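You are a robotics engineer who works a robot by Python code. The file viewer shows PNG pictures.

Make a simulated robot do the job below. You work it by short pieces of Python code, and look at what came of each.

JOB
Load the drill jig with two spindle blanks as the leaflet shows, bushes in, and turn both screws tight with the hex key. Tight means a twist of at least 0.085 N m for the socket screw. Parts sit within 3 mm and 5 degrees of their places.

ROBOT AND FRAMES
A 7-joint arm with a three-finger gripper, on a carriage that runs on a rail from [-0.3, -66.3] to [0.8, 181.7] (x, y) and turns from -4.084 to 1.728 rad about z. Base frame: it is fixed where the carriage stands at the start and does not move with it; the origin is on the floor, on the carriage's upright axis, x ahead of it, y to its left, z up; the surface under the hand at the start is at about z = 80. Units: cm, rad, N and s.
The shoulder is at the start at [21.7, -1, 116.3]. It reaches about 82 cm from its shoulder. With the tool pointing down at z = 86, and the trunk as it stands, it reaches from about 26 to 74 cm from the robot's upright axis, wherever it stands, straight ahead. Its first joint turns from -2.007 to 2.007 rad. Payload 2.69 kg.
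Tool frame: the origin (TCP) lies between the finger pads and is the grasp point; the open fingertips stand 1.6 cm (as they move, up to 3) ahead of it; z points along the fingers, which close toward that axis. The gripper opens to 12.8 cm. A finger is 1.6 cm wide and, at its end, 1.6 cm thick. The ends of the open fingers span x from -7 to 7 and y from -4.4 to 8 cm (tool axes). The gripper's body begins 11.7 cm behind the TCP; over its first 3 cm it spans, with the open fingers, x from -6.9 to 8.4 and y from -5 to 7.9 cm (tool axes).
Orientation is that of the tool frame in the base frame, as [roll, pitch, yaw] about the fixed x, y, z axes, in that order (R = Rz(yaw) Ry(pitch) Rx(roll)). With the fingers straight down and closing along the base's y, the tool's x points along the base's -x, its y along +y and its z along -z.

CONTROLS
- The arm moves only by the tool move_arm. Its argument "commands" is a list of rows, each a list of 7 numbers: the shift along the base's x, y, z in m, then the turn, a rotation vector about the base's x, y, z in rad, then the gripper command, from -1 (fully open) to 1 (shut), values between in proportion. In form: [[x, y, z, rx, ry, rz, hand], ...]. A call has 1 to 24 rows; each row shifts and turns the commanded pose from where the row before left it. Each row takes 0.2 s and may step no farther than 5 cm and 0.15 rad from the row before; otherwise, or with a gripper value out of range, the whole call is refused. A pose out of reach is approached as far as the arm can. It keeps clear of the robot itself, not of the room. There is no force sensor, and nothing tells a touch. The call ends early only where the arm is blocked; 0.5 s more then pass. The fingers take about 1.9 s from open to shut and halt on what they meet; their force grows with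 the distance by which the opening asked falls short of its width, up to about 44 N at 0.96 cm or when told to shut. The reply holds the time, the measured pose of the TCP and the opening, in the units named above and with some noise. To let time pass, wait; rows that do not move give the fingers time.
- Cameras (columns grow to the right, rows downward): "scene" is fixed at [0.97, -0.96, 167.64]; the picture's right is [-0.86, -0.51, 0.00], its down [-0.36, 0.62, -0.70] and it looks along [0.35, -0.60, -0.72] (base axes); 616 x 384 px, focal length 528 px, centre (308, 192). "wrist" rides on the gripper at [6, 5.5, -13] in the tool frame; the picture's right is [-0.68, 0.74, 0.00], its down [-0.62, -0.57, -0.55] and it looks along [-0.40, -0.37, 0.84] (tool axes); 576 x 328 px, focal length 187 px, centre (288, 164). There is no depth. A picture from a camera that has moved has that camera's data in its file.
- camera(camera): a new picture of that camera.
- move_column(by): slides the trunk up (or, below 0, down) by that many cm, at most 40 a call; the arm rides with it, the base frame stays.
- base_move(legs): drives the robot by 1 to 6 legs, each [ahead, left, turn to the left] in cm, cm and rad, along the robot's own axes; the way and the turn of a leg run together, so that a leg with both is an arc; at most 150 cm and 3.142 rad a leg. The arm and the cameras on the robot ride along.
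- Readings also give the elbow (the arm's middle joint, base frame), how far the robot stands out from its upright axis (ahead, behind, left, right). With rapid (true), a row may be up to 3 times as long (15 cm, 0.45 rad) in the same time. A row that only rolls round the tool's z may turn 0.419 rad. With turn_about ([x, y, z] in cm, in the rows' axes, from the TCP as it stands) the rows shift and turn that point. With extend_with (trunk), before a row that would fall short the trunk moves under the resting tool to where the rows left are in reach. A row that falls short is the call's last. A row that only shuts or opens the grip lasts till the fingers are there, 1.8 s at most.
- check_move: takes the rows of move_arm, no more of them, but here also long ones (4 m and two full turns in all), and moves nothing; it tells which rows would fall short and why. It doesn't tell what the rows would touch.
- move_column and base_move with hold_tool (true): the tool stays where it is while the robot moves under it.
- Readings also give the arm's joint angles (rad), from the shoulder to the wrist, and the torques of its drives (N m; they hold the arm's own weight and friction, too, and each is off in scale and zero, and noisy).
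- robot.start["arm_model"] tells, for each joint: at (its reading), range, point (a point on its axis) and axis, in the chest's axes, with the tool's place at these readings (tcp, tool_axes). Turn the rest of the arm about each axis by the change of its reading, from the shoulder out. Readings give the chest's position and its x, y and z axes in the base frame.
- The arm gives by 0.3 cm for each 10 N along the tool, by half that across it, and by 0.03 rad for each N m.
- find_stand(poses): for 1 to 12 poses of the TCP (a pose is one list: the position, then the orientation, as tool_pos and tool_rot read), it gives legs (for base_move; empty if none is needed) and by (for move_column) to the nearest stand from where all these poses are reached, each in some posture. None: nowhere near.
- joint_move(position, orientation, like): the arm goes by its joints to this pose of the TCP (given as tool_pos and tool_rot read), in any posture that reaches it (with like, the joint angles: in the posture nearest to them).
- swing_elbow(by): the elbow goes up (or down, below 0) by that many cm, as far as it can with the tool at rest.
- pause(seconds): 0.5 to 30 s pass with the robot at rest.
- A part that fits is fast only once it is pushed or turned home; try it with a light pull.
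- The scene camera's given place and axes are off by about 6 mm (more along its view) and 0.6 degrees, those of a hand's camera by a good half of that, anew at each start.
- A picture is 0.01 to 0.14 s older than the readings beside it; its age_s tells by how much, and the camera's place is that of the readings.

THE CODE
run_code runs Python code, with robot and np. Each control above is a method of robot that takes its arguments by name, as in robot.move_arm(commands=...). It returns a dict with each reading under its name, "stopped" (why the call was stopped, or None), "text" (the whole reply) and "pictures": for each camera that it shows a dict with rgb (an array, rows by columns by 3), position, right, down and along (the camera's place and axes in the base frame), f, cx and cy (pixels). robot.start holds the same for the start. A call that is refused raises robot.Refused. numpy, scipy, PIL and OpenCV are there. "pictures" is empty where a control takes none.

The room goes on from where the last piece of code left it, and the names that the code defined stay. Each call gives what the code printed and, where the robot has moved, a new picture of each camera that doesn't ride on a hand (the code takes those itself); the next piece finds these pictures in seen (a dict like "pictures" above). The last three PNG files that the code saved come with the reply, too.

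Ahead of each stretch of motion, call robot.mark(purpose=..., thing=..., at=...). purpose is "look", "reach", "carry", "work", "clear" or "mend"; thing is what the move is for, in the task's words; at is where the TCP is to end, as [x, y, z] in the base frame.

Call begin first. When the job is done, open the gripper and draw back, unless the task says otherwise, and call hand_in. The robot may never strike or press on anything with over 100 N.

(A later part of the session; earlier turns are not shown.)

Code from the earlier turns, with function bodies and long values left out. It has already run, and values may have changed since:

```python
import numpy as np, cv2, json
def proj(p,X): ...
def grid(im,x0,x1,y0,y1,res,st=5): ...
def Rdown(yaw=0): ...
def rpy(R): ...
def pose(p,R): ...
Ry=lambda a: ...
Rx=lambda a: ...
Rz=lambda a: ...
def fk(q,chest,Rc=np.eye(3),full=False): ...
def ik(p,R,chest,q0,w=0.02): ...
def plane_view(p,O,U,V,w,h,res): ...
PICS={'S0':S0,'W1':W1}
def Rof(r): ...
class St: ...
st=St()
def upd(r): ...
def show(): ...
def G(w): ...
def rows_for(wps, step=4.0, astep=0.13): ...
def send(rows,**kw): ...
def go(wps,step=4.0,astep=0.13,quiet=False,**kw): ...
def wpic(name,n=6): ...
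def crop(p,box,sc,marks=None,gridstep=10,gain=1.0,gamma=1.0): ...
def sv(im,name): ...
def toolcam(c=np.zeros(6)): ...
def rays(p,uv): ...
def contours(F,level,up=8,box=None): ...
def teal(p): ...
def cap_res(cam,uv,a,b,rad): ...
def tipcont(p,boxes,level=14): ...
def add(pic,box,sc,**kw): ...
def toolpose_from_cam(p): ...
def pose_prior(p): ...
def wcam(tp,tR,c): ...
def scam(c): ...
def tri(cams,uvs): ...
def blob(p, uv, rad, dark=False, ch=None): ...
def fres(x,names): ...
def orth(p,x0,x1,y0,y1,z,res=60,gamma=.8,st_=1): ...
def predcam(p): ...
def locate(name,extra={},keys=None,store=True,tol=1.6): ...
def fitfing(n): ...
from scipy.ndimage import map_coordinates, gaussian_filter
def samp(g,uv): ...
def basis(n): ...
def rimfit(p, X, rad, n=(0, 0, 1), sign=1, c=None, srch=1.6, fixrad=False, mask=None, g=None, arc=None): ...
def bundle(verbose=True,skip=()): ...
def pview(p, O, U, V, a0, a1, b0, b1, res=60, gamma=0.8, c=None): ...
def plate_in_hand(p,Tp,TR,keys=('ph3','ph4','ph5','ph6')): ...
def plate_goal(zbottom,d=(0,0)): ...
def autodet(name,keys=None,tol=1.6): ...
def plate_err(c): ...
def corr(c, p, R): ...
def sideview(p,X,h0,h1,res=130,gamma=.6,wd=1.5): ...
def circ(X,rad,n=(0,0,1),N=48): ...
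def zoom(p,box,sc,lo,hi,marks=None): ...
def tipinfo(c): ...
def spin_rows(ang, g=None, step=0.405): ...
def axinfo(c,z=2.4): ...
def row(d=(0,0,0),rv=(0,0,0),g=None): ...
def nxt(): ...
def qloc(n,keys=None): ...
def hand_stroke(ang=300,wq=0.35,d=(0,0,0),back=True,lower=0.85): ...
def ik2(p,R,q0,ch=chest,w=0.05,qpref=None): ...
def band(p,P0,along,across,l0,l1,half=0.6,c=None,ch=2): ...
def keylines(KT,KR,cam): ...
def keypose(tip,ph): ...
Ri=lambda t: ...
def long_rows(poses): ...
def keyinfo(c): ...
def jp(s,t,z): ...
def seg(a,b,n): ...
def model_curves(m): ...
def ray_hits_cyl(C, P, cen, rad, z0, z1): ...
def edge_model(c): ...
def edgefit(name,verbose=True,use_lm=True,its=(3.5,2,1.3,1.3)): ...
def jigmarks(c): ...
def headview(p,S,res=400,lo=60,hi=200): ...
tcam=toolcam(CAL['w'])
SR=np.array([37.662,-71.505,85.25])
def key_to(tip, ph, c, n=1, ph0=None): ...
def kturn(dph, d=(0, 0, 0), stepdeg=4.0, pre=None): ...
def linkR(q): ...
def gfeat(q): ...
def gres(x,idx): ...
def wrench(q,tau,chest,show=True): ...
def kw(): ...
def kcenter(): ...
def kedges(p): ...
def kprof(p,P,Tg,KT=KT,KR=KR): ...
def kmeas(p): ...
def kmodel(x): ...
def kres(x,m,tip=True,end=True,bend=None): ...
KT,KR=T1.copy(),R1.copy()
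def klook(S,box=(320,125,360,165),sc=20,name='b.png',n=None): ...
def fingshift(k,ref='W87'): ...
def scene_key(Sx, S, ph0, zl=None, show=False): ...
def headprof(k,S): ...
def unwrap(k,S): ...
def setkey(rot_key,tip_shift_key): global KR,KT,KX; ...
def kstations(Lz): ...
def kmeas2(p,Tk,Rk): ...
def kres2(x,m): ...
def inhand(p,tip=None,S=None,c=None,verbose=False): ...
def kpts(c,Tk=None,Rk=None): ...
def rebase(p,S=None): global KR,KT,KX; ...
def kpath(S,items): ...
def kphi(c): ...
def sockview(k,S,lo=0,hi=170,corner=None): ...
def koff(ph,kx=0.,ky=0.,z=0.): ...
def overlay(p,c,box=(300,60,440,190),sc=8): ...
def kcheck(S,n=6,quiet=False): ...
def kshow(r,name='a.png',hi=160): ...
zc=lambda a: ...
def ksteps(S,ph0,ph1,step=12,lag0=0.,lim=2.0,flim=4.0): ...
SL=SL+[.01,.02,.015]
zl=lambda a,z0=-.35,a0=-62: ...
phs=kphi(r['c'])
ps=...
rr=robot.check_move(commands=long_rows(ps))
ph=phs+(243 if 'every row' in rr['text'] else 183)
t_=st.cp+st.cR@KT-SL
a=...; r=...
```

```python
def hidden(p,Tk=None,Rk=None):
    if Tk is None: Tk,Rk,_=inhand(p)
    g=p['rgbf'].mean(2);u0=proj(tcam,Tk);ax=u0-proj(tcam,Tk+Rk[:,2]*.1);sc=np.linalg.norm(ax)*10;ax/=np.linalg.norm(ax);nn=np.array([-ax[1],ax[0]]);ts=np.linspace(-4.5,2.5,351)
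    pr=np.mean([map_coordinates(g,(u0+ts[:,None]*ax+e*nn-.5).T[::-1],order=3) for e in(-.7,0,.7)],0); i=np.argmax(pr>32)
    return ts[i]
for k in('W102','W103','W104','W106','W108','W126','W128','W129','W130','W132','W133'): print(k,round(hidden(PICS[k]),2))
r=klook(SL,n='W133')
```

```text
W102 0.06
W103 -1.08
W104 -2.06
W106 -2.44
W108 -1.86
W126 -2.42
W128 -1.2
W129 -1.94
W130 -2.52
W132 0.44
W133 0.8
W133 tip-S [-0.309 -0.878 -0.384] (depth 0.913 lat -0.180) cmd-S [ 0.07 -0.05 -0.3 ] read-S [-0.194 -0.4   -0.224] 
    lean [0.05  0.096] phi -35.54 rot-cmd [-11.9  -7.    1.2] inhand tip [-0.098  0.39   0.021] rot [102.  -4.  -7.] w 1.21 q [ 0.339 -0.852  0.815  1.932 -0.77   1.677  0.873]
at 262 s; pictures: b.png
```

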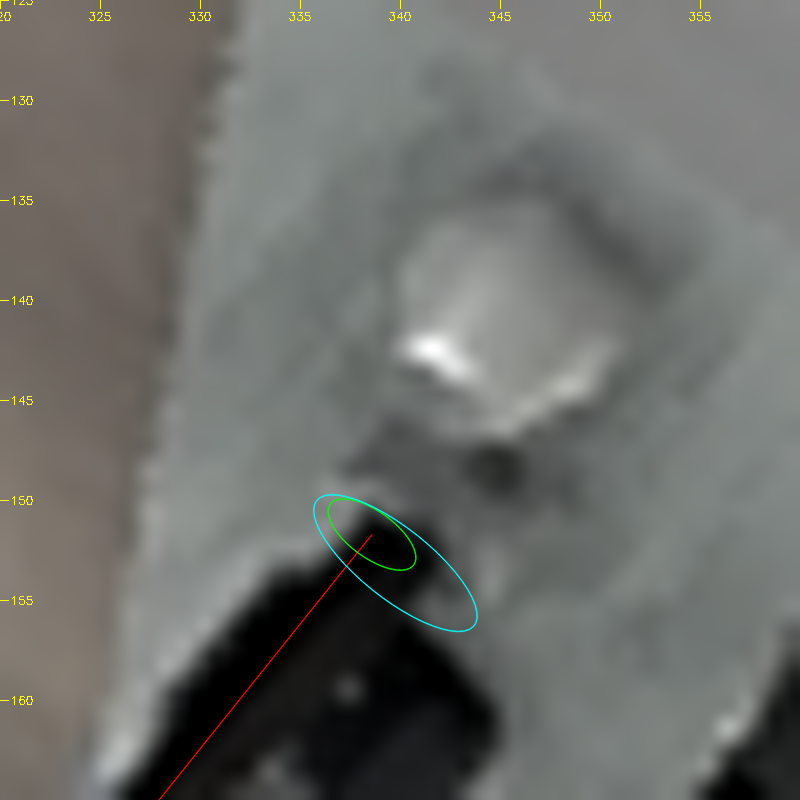

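```python
print([round(hidden(PICS[k],KT,KR),2) for k in('W132','W133')])
for i,(dx,dy) in enumerate(((.02,.03),(.07,.03),(.02,-.03),(.06,0))):
    a-=11; kpath(SL,[((dx,dy,-.3),a,2)]); r=kcheck(SL); h=hidden(r['p'],KT,KR); print('   hidden %.2f'%h)
    if h<-1.0 or r['F'][1]>3: break
kshow(r)
```

```text
[np.float64(-0.38), np.float64(-0.52)]
W134 phi -46 lag 0.0  F(key axes) [-0.5 -1.7  0.7] Mz -0.10 grip-cmd [0.1  0.06 0.13] [0.11 0.1  0.01] inhand [-4.  8.  2.] tipz -0.09 edges 19 6 16
   hidden 0.08
W135 phi -57 lag -0.1  F(key axes) [-0.1 -2.2  1.5] Mz -0.07 grip-cmd [0.09 0.1  0.1 ] [-0.01  0.05  0.01] inhand [-14.   9.   1.] tipz -0.14 edges 21 5 16
   hidden -0.44
W136 phi -68 lag 0.5  F(key axes) [ 0.  -2.8  2.1] Mz -0.21 grip-cmd [0.13 0.06 0.09] [0.09 0.05 0.1 ] inhand [-3.  9.  7.] tipz -0.16 edges 23 7 13
   hidden -0.62
W137 phi -79 lag 0.5  F(key axes) [ 0.  -2.1  1. ] Mz -0.16 grip-cmd [0.04 0.11 0.13] [0.   0.09 0.04] inhand [-1. 17. 12.] tipz -0.08 edges 24 6 11
   hidden 0.10
at 265 s; pictures: scene, a.png
```

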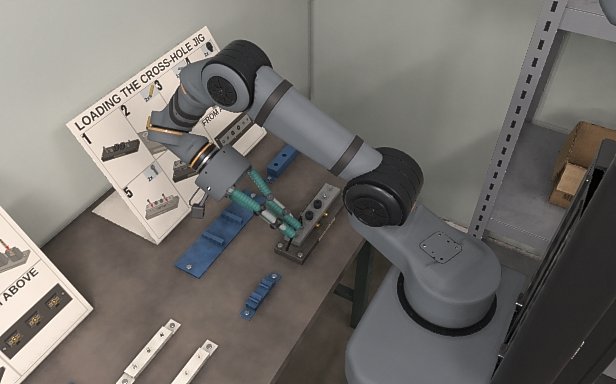

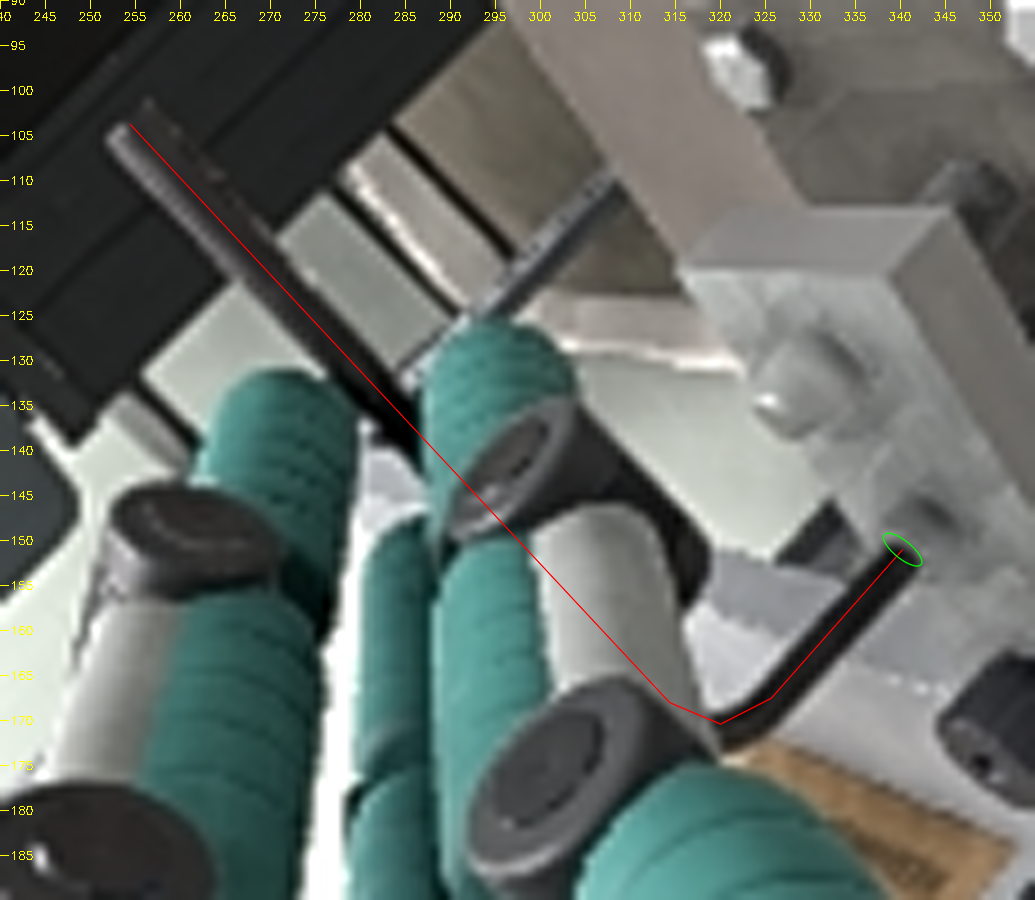

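```python
for a,(dx,dy) in ((-68,(.10,.0)),(-64,(.10,-.03)),(-60,(.08,.03))):
    kpath(SL,[((dx,dy,-.31),a,2)]); r=kcheck(SL); h=hidden(r['p'],KT,KR); print('   hidden %.2f'%h)
    if h<-1.2: break
kshow(r)
```

```text
W138 phi -68 lag -0.0  F(key axes) [ 1.  -1.5  1.2] Mz -0.02 grip-cmd [0.1  0.08 0.06] [ 0.09  0.07 -0.04] inhand [-5.  6.  6.] tipz -0.23 edges 24 7 14
   hidden -1.18
W139 phi -64 lag 0.3  F(key axes) [ 1.  -2.4  0.7] Mz -0.17 grip-cmd [0.15 0.12 0.05] [ 0.11  0.11 -0.08] inhand [-3. 12.  4.] tipz -0.20 edges 20 6 16
   hidden -1.44
at 267 s; pictures: scene, a.png
```

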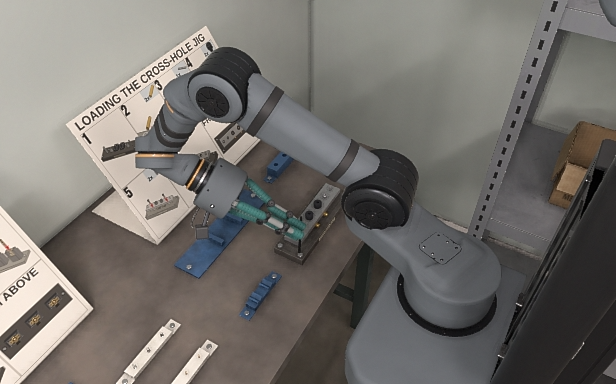

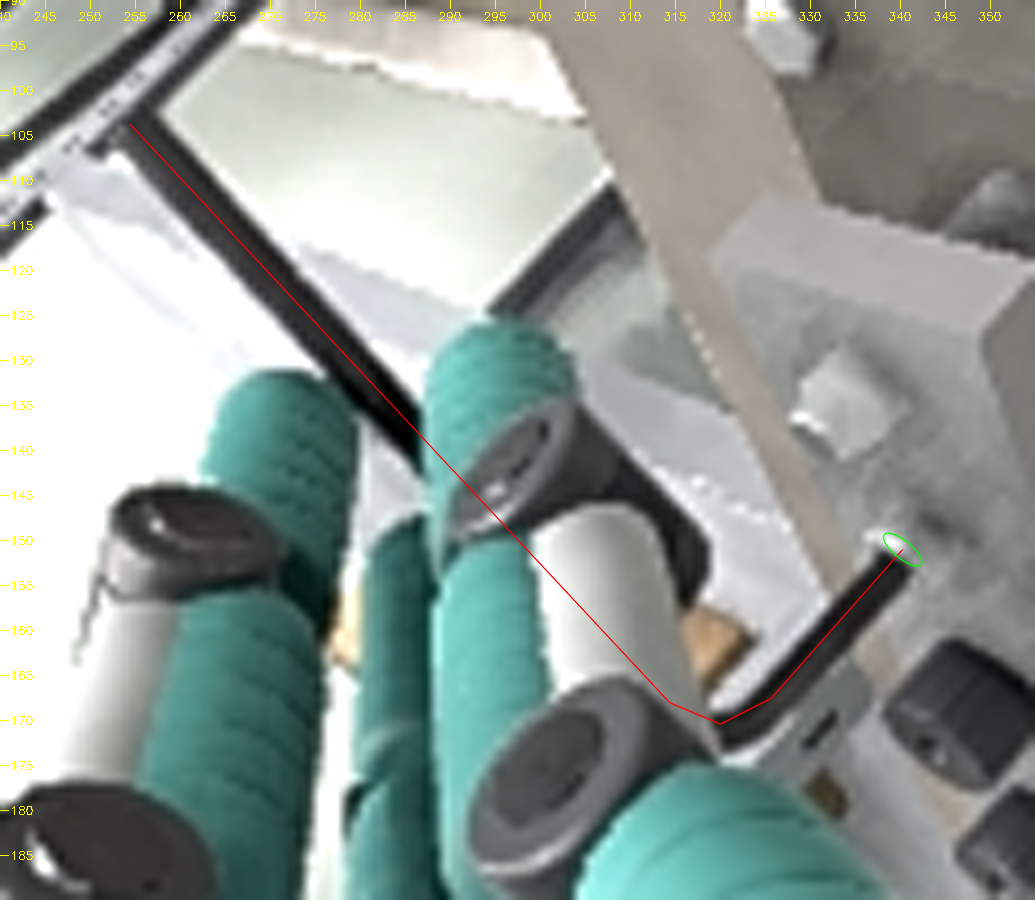

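```python
kpath(SL,[((.08,.01,-.47),-66,2)]); r=kcheck(SL); h=hidden(r['p'],KT,KR); print('   hidden %.2f'%h)
def ksteps(S,ph0,ph1,step=12,lim=2.2,flim=5.0,z=-.46,off=(.06,0,0)):
    a=ph0
    while a-step>=ph1-1e-6:
        a-=step; kpath(S+np.array(off),[(koff(a,.01,-.03,z),a,2 if step>8.4 else 1)]); r=kcheck(S)
        if r['lag']>lim or r['F'][1]>flim or st.r['stopped']: print('resistance?'); break
    print('   hidden %.2f'%hidden(r['p'],KT,KR)); return r
if h<-2.0: r=ksteps(SL,-66,-126,step=12,flim=2.5)
kshow(r)
```

```text
W140 phi -66 lag 0.0  F(key axes) [ 0.1 -1.4 -0.1] Mz -0.07 grip-cmd [0.13 0.08 0.08] [ 0.1   0.11 -0.02] inhand [-4. 12.  2.] tipz -0.29 edges 21 6 15
   hidden -2.44
W141 phi -78 lag 0.2  F(key axes) [ 1.2 -0.9  0.7] Mz -0.09 grip-cmd [0.06 0.12 0.09] [0.03 0.12 0.04] inhand [-1. 15. 10.] tipz -0.28 edges 24 7 12
W142 phi -90 lag 0.1  F(key axes) [ 1.  -1.8  0. ] Mz 0.09 grip-cmd [0.06 0.14 0.08] [ 0.01  0.12 -0.  ] inhand [ 8. 38.  5.] tipz -0.22 edges 24 6 12
W143 phi -102 lag 0.7  F(key axes) [ 0.3 -2.2  1.3] Mz -0.12 grip-cmd [-0.    0.21  0.05] [0.05 0.23 0.  ] inhand [ 9. 43. 14.] tipz -0.24 edges 22 6 13
W144 phi -114 lag 0.0  F(key axes) [ 2.4 -2.4  1.4] Mz 0.07 grip-cmd [0.02 0.12 0.09] [ 0.04  0.1  -0.  ] inhand [-4. -5. 10.] tipz -0.41 edges 1 3 9
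W145 phi -126 lag 0.2  F(key axes) [ 1.7 -1.6 -0.4] Mz -0.11 grip-cmd [0.01 0.15 0.05] [-0.01  0.15 -0.  ] inhand [-4. 10.  9.] tipz -0.34 edges 1 3 7
   hidden -2.26
at 272 s; pictures: scene, a.png
```

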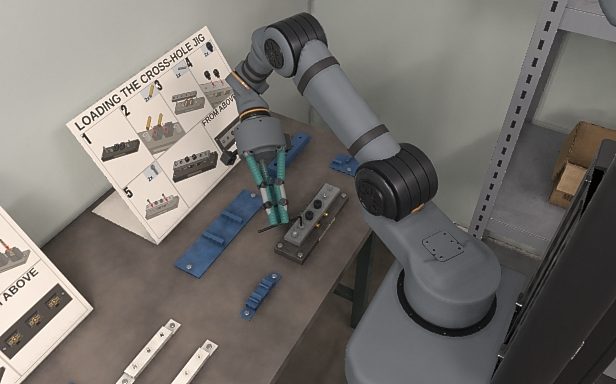

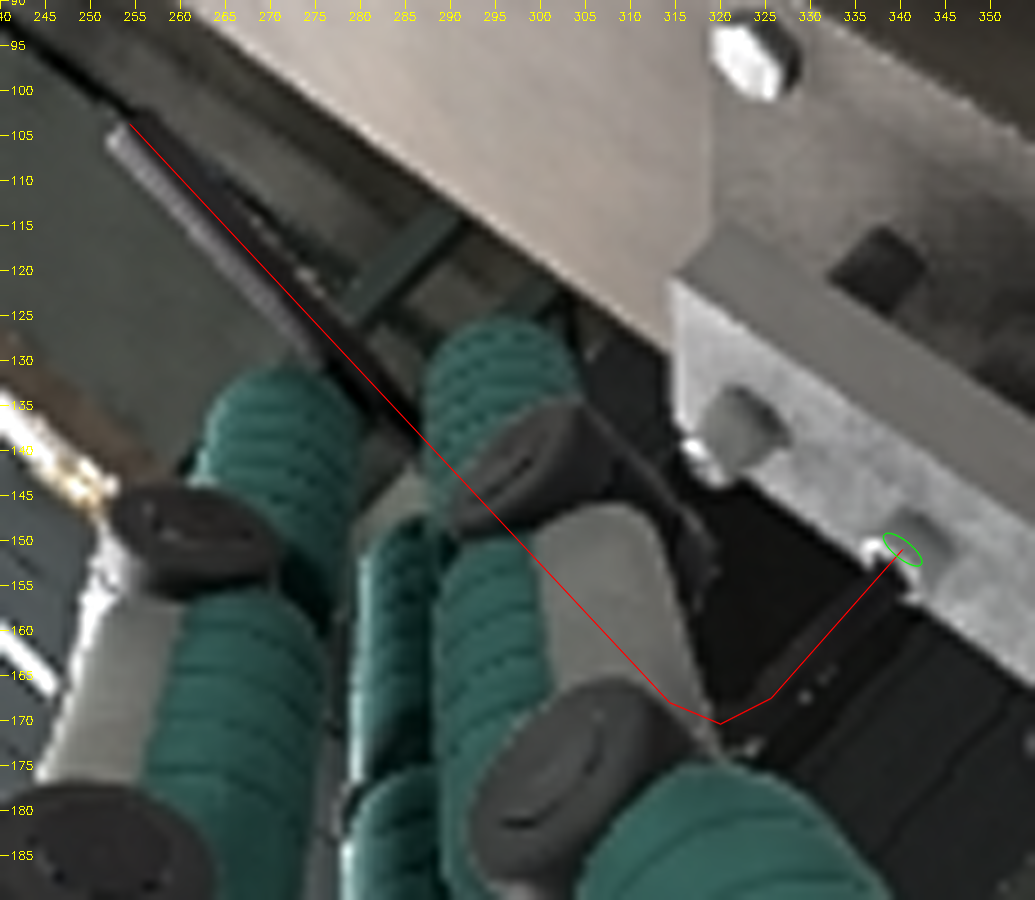

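```python
r=ksteps(SL,-126,-198,step=12,flim=3.5,z=-.5,off=(.05,0,0))
kshow(r)
```

```text
W146 phi -138 lag 0.8  F(key axes) [ 2.4 -0.8 -0.1] Mz -0.01 grip-cmd [-0.    0.19  0.03] [-0.05  0.14 -0.02] inhand [-2.  9. 13.] tipz -0.40 edges 1 0 15
W147 phi -150 lag 0.5  F(key axes) [ 3.3 -0.5  0.5] Mz 0.06 grip-cmd [-0.03  0.13  0.06] [-0.08  0.06 -0.06] inhand [-0.  9. 14.] tipz -0.45 edges 23 7 12
W148 phi -162 lag 0.1  F(key axes) [ 4.  -0.9  0.3] Mz 0.04 grip-cmd [-0.05  0.11  0.08] [-0.02  0.02 -0.09] inhand [-14.   9.  12.] tipz -0.46 edges 15 6 14
W149 phi -174 lag 0.2  F(key axes) [ 2.9 -0.8  1.1] Mz 0.08 grip-cmd [-0.03  0.07  0.01] [-0.    0.03 -0.06] inhand [-4.  7. 15.] tipz -0.47 edges 19 8 12
W150 phi -186 lag 0.0  F(key axes) [ 3.7 -0.7  0.6] Mz 0.07 grip-cmd [-0.02  0.05  0.06] [-0.03  0.11 -0.02] inhand [-10.  12.   9.] tipz -0.41 edges 24 7 14
W151 phi -198 lag 0.3  F(key axes) [ 2.2  1.1 -1.4] Mz 0.04 grip-cmd [-0.04  0.06  0.07] [-0.14  0.04  0.  ] inhand [-6. 10. 16.] tipz -0.43 edges 24 8 15
   hidden -3.24
at 277 s; pictures: scene, a.png
```

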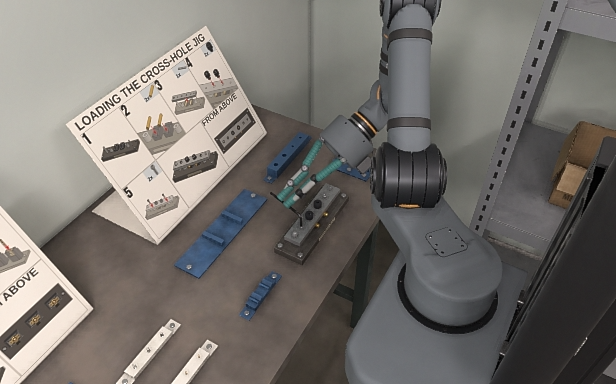

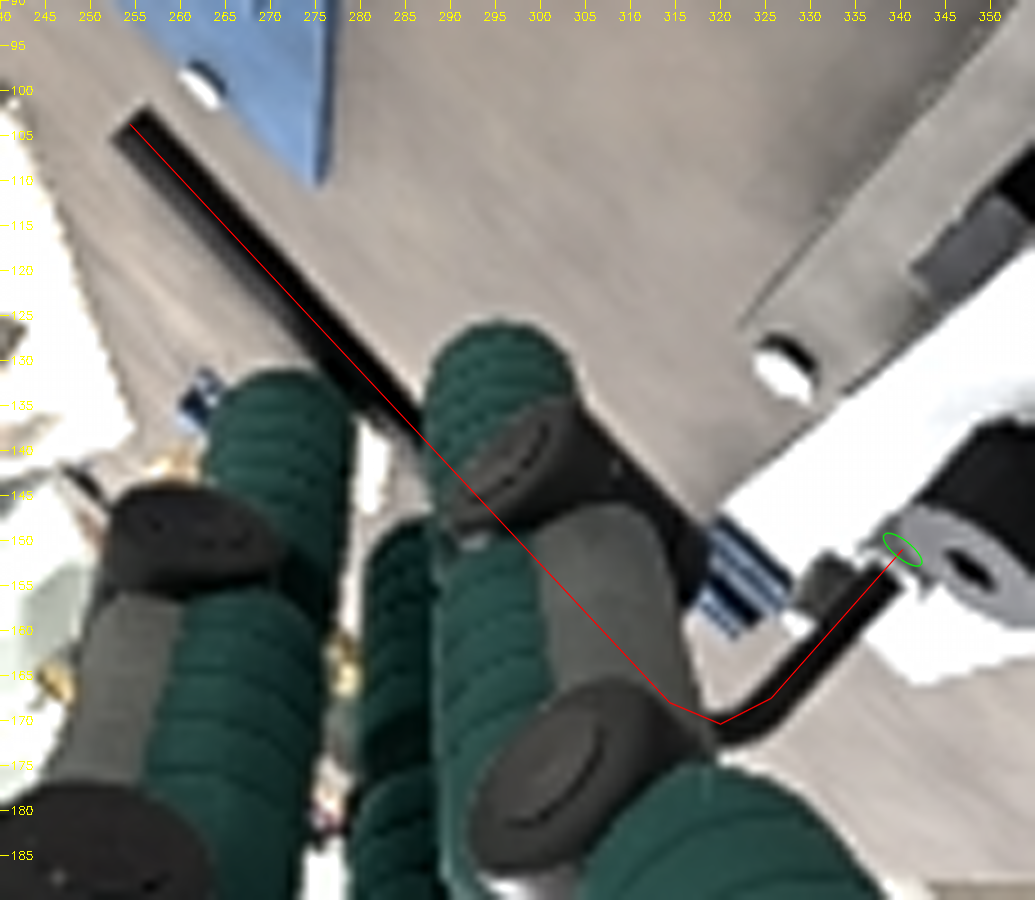

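```python
ps=[keypose(SL+[0,0,-.5],a) for a in range(-206,-272,-5)]
rr=robot.check_move(commands=long_rows(ps)); print(rr['text'])
r=ksteps(SL,-198,-250,step=10.4,flim=5.5,z=-.51,off=(.07,-.02,0))
kshow(r)
sv(np.hstack([unwrap('W130',SL),unwrap(r['nm'],SL),unwrap('W121',SR),unwrap('W130',SR),unwrap(r['nm'],SR)]),'b.png')
```

```text
would fall short: row 13, 14 (row 13: joint 2, 4 at its end (1 is at the shoulder); short by 0.4 cm and 0.07 rad; the last pose is in reach with the trunk moved by -20.0 cm; with extend_with the robot looks for a place from which the rows are in reach)
W152 phi -208 lag 0.1  F(key axes) [ 2.5  1.7 -1.9] Mz 0.19 grip-cmd [-0.05  0.06  0.05] [-0.19  0.03  0.01] inhand [ 7.  8. 12.] tipz -0.43 edges 24 8 17
W153 phi -219 lag 0.4  F(key axes) [ 1.5  2.7 -2. ] Mz 0.20 grip-cmd [-0.06  0.06  0.03] [-0.04  0.02 -0.12] inhand [ 3. 10. 14.] tipz -0.44 edges 24 8 21
W154 phi -229 lag 0.2  F(key axes) [ 2.6  3.6 -2.1] Mz 0.25 grip-cmd [-0.06  0.01  0.05] [-0.06 -0.01 -0.03] inhand [-5.  8.  9.] tipz -0.43 edges 24 8 26
W155 phi -240 lag 0.2  F(key axes) [ 2.   4.1 -2.5] Mz 0.26 grip-cmd [-0.04  0.01  0.04] [-0.02 -0.07 -0.01] inhand [-1.  9.  9.] tipz -0.43 edges 24 8 25
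W156 phi -250 lag 0.3  F(key axes) [ 1.   4.9 -3.3] Mz 0.18 grip-cmd [-0.03  0.    0.05] [-0.05 -0.05 -0.05] inhand [-14.   8.   5.] tipz -0.44 edges 24 8 26
   hidden -3.02
at 281 s; pictures: scene, a.png, b.png
```

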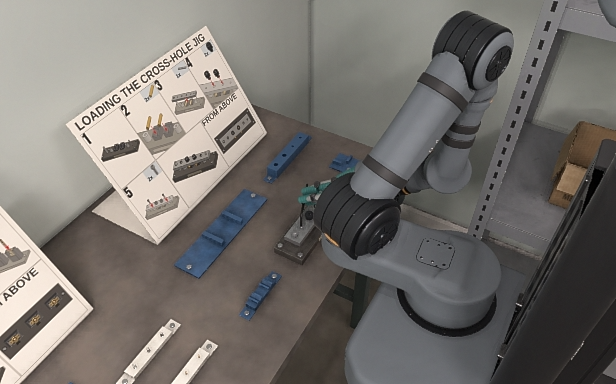

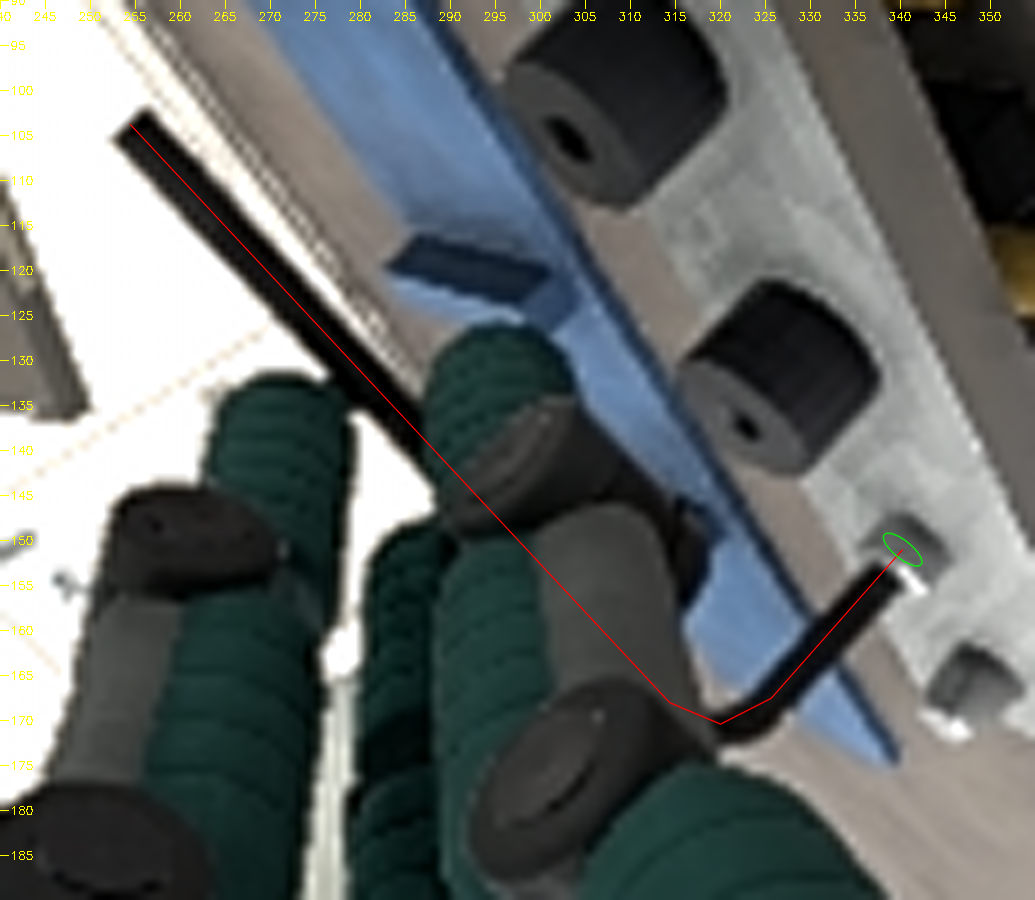

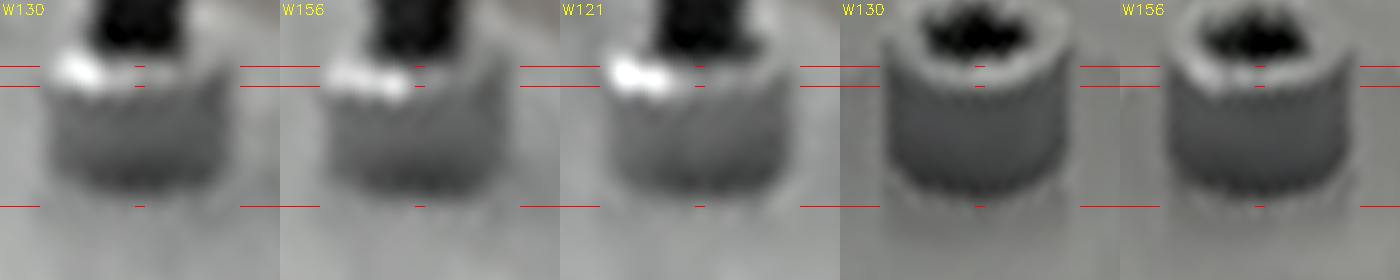

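```python
rebase(r['p'],SL); phs=kphi(r['c']); ph=phs+182; print(phs)
t_=st.cp+st.cR@KT-SL; print(t_,ph)
robot.mark(purpose='work',thing='first screw, with the hex key',at=[float(v) for v in keypose(SL+[0,0,-.45],ph)[0]])
kpath(SL,[((t_[0],t_[1],.35),phs+1,2),((.03,0,.6),phs+25,3),((.06,0,.6),ph-30,15),((.1,.0,.15),ph,4)])
p,c,t,ph_=klook(SL);kw()
```

```text
rebased [-5.009  3.18   3.502] [-0.062  0.014 -0.047  0.05  -0.137  0.011  0.038 -0.018]
-249.6872119697873
[-0.023 -0.037 -0.487] -67.68721196978731
W157 tip-S [-0.447  0.064 -0.031] (depth 0.252 lat -0.374) cmd-S [0.1  0.   0.15] read-S [-0.405  0.076 -0.098] 
    lean [ 0.02  -0.046] phi -71.73 rot-cmd [-1.8  2.2  4.1] inhand tip [ 0.204  0.356 -0.262] rot [ -0. -53. -73.] w 1.21 q [-0.129  0.147  0.923  1.679 -0.834  1.904  0.744]
    force on key [1.5 0.7 0.7] Mz -0.006 +- [0.69 0.38 0.62 0.11] res [ 0.24  0.5   0.24  0.74 -0.04  0.07  0.02]
at 286 s; pictures: scene, b.png
```

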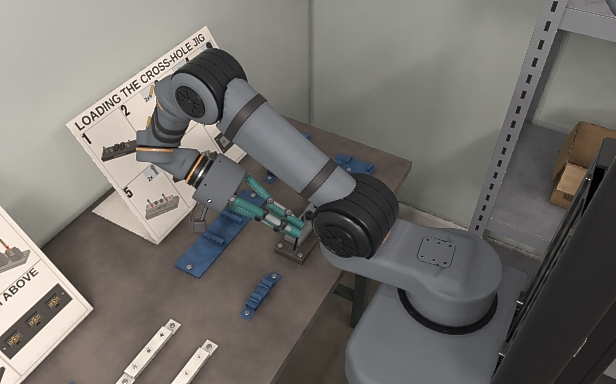

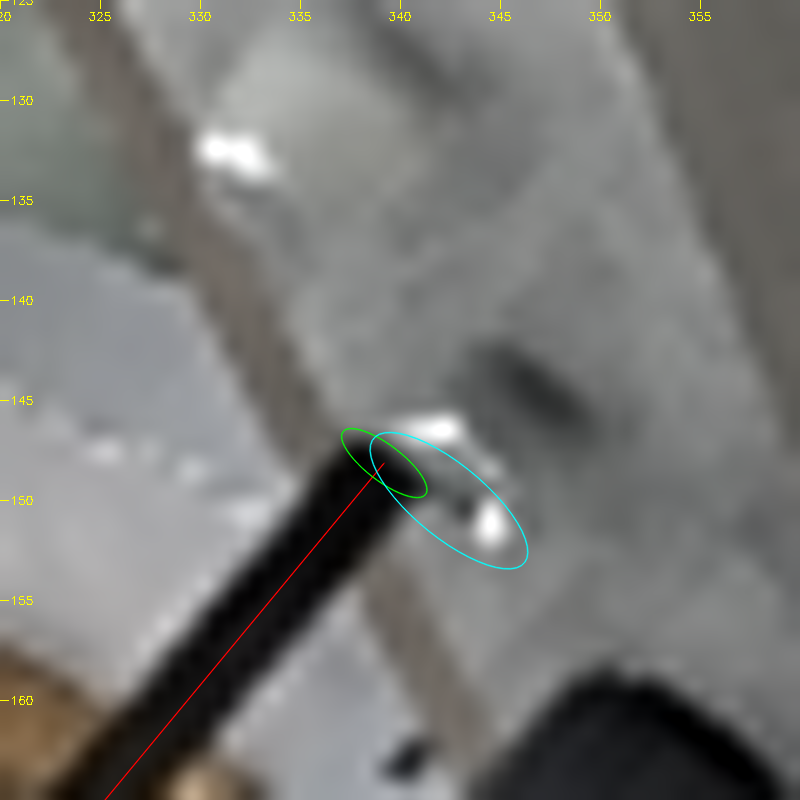

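```python
for i in range(2): rebase(PICS['W157'])
Tk,Rk,d=inhand(PICS['W157'],verbose=True); print(hidden(PICS['W157'],KT,KR))
t_=st.cp+st.cR@KT-SL; print(t_)
kpath(SL,[((t_[0]*.6,t_[1]*.6,.2),-70.5,1),((.1,.0,.12),ph,2)])
p,c,t,ph_=klook(SL);kw()
sv(zoom(p,(240,90,355,190),9,0,160,keylines(KT,KR,tcam)),'a.png')
```

```text
rebased [-4.868  3.223  3.966] [-0.048  0.03  -0.025  0.05  -0.047  0.003  0.038 -0.018]
rebased [-4.847  3.245  3.922] [-0.027  0.03  -0.021  0.037 -0.049  0.002  0.038 -0.018]
[[ 0.   0.  -0.  -0.1 -0.1 -0.1  0.  -0.  -0.1  0.1 -0.1 -0.1 -0.1  0.1  0.2  nan -0.1  0.   0.1  0.   0.2  nan  nan  nan  nan  nan  nan  nan  nan]
 [ 0.1 -0.1 -0.1 -0.   0.   0.1  0.1  0.1  0.   0.   0.1  0.1  0.2  0.  -0.1 -0.2  0.1  0.1 -0.1  0.  -0.1 -0.1 -0.1  0.   0.1  nan -0.3  nan  0. ]]
0.17999999999999972
[-0.265  0.086 -0.107]
W158 tip-S [-0.111  0.065  0.237] (depth 0.016 lat -0.127) cmd-S [0.1  0.   0.12] read-S [-0.074 -0.002  0.208] 
    lean [-0.009  0.005] phi -68.07 rot-cmd [-2.9 -5.  -5. ] inhand tip [-0.004 -0.002  0.027] rot [-2.  4. -2.] w 1.21 q [-0.162  0.131  0.911  1.716 -0.855  1.866  0.805]
    force on key [1.1 0.7 0.2] Mz -0.037 +- [0.67 0.41 0.61 0.11] res [ 0.19 -0.04  0.12  0.82 -0.08  0.06  0.06]
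at 287 s; pictures: scene, b.png, a.png
```

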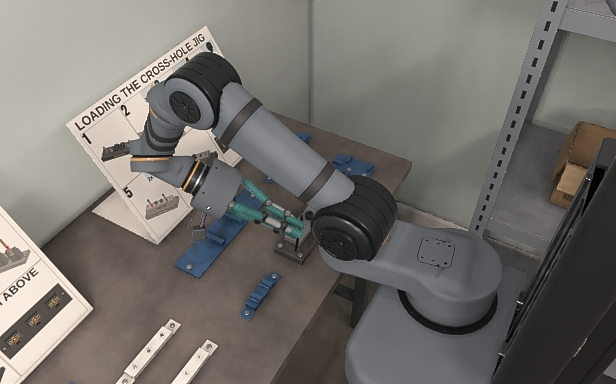

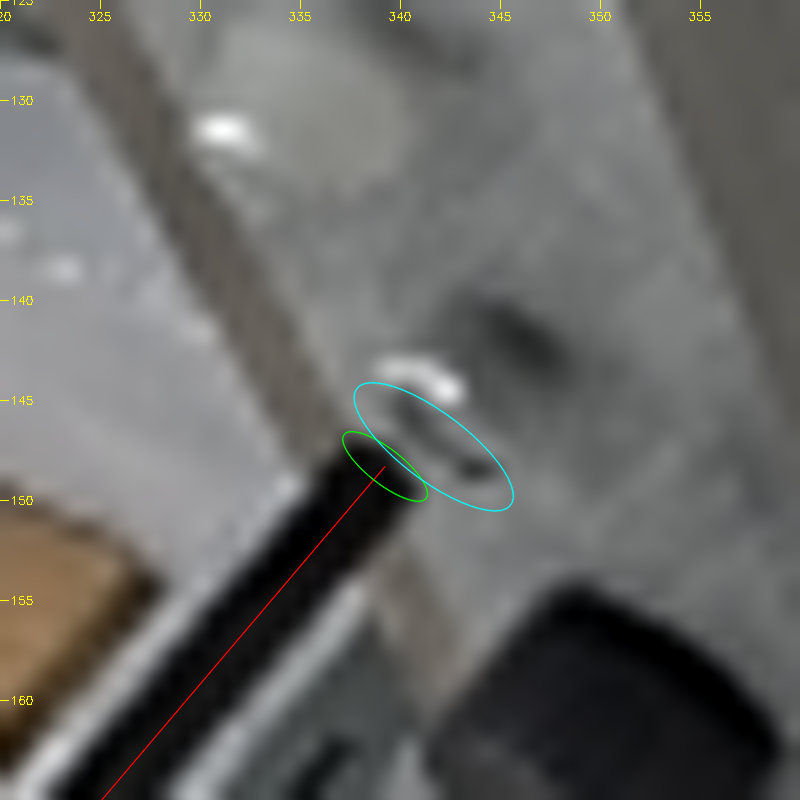

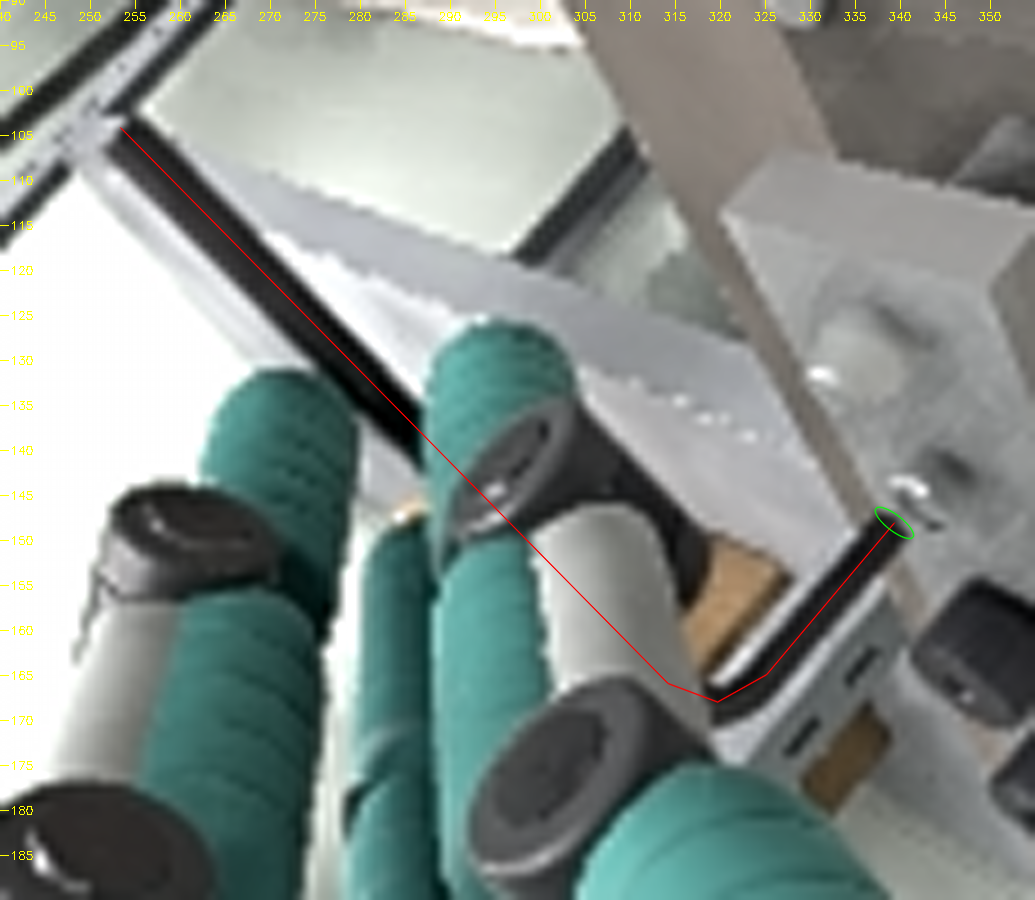

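```python
kpath(SL,[((.19,-.05,-.02),ph,1),((.14,-.03,-.36),ph,2)])
p,c,t,ph_=klook(SL);kw();print(hidden(p,KT,KR),hidden(p))
```

```text
W159 tip-S [-0.013 -0.085 -0.048] (depth 0.076 lat 0.041) cmd-S [ 0.14 -0.03 -0.36] read-S [-0.078 -0.072 -0.084] 
    lean [-0.01   0.011] phi -68.16 rot-cmd [-5.8 -6.4 -6.2] inhand tip [-0.01   0.002  0.037] rot [-2.  6. -2.] w 1.21 q [-0.161  0.133  0.923  1.709 -0.855  1.861  0.813]
    force on key [ 0.8 -0.   1.8] Mz -0.124 +- [0.67 0.41 0.6  0.11] res [ 0.21 -0.46  0.57  0.12  0.1  -0.24 -0.13]
-0.1200000000000001 0.2400000000000002
at 288 s; pictures: scene, b.png
```

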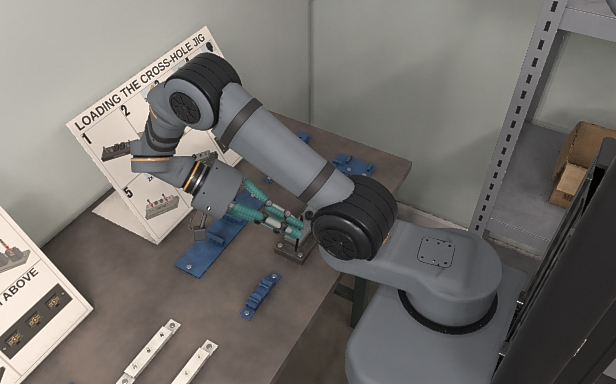

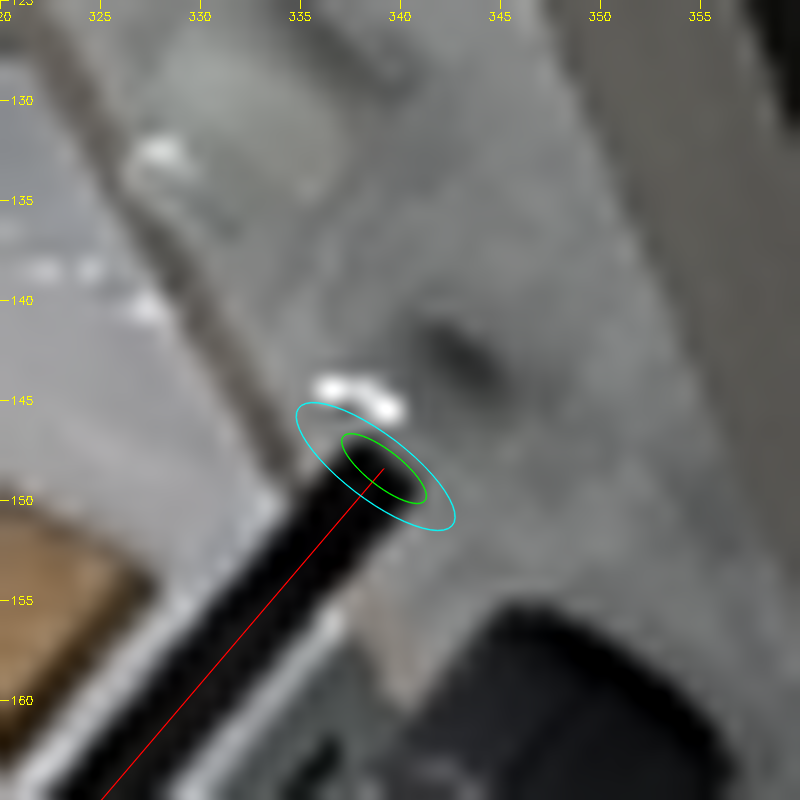

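```python
kpath(SL,[((.17,.13,-.36),ph+2.5,2),((.13,.08,-.38),ph,1)])
p,c,t,ph_=klook(SL);kw();print(hidden(p,KT,KR),hidden(p))
```

```text
W160 tip-S [ 0.068  0.102 -0.167] (depth -0.123 lat -0.008) cmd-S [ 0.13  0.08 -0.38] read-S [ 0.055  0.107 -0.233] 
    lean [-0.008  0.013] phi -67.85 rot-cmd [-5.  -5.6 -0.4] inhand tip [-0.023  0.011  0.051] rot [ 1.  8. -3.] w 1.21 q [-0.164  0.129  0.927  1.705 -0.853  1.859  0.812]
    force on key [1.8 1.1 2.9] Mz -0.091 +- [0.67 0.41 0.6  0.11] res [ 0.1   0.42  0.65  0.96 -0.02 -0.37 -0.05]
-1.1400000000000001 -0.6200000000000001
at 289 s; pictures: scene, b.png
```

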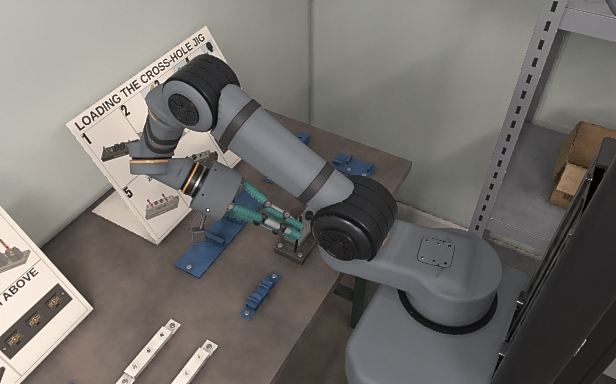

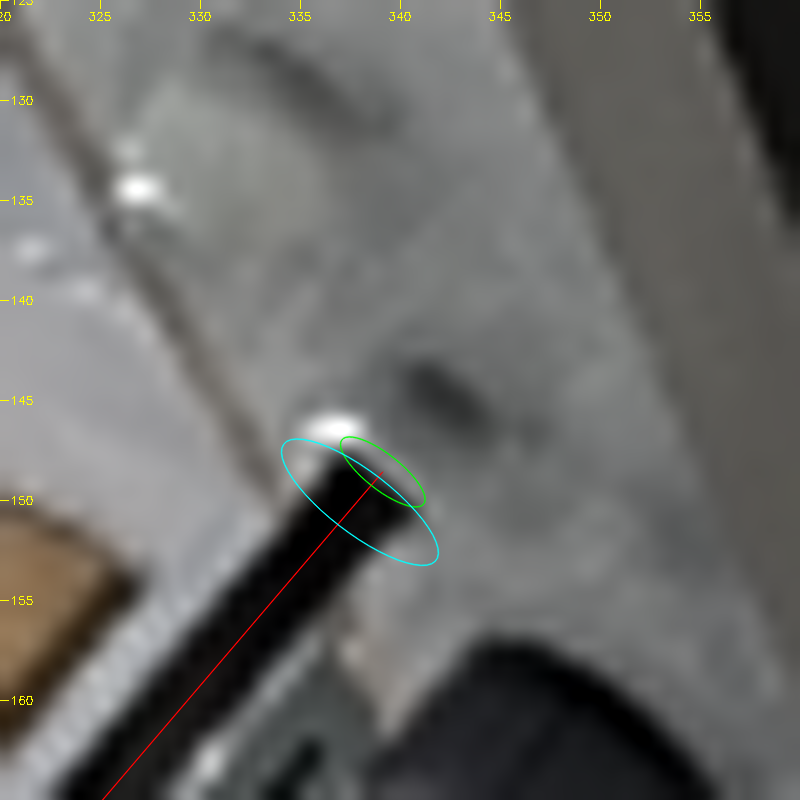

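```python
for a,(dx,dy) in ((ph+4,(.12,.06)),(ph+8,(.14,.09)),(ph-3,(.1,.07))):
    kpath(SL,[((dx,dy,-.4),a,2 if a>ph else 4)]); r=kcheck(SL); h=hidden(r['p'],KT,KR); print('   hidden %.2f'%h)
    if h<-1.7: break
kshow(r)
```

```text
W161 phi -64 lag -1.2  F(key axes) [ 0.9 -3.1  1.5] Mz 0.02 grip-cmd [0.09 0.07 0.1 ] [0.05 0.05 0.09] inhand [-18.   4. -17.] tipz -0.26 edges 23 4 16
   hidden -1.72
at 289 s; pictures: scene, a.png
```

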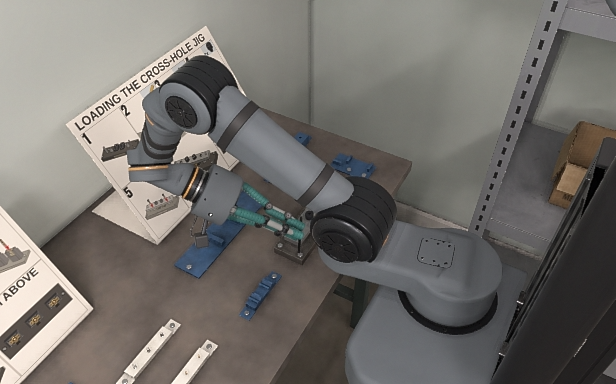

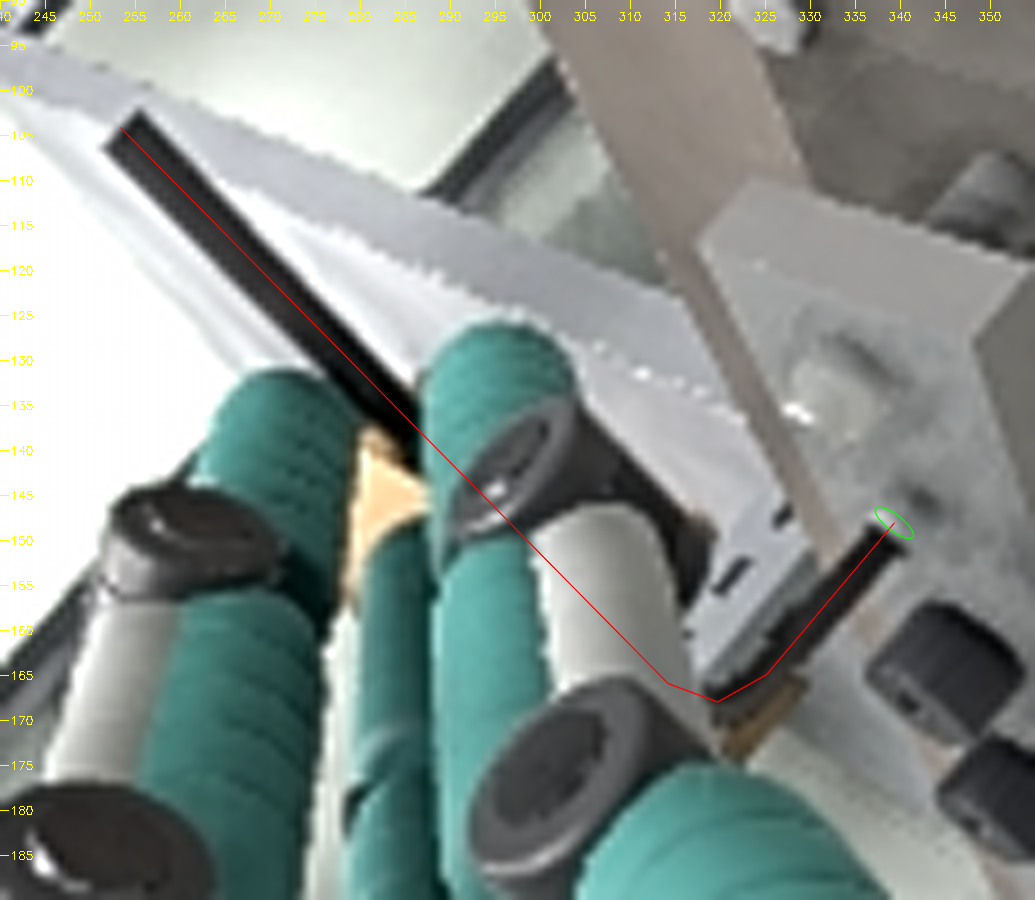

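```python
kpath(SL,[((.12,.05,-.57),-66.5,2)]); r=kcheck(SL); h=hidden(r['p'],KT,KR); print('   hidden %.2f'%h)
def ksteps(S,ph0,ph1,step=12,lim=2.2,flim=5.0,z=-.46,off=(.06,0,0),kx=.01,ky=-.03):
    a=ph0
    while a-step>=ph1-1e-6:
        a-=step; kpath(S+np.array(off),[(koff(a,kx,ky,z),a,2 if step>8.4 else 1)]); r=kcheck(S)
        if r['lag']>lim or r['F'][1]>flim or st.r['stopped']: print('resistance?'); break
    print('   hidden %.2f'%hidden(r['p'],KT,KR)); return r
if h<-2.2: r=ksteps(SL,-66,-126,step=10,lim=1.6,flim=1.5,z=-.56,off=(.07,0,0),ky=-.07)
kshow(r)
```

```text
W162 phi -67 lag -0.8  F(key axes) [ 0.9 -3.9  2.7] Mz 0.11 grip-cmd [0.12 0.06 0.08] [0.13 0.12 0.05] inhand [ -7.   2. -14.] tipz -0.45 edges 21 6 16
   hidden -3.28
W163 phi -76 lag 0.3  F(key axes) [ 3.2 -2.9  3.8] Mz 0.67 grip-cmd [0.1  0.17 0.12] [ 0.04  0.15 -0.01] inhand [-8.  7. -0.] tipz -0.40 edges 24 7 15
W164 phi -86 lag 1.0  F(key axes) [ 1.9 -0.7 -1.2] Mz 0.32 grip-cmd [0.07 0.21 0.09] [ 0.04  0.21 -0.02] inhand [ 2. 21. 12.] tipz -0.37 edges 24 7 11
W165 phi -96 lag 1.2  F(key axes) [ 2.6 -0.7 -0.4] Mz 0.34 grip-cmd [0.06 0.23 0.07] [ 0.05  0.28 -0.03] inhand [12. 30. 19.] tipz -0.37 edges 24 7 11
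W166 phi -106 lag 1.6  F(key axes) [ 2.9  0.9 -0.7] Mz 0.43 grip-cmd [0.02 0.26 0.06] [ 0.09  0.22 -0.02] inhand [ 7. 30. 25.] tipz -0.40 edges 24 8 13
resistance?
   hidden -3.68
at 294 s; pictures: scene, a.png
```

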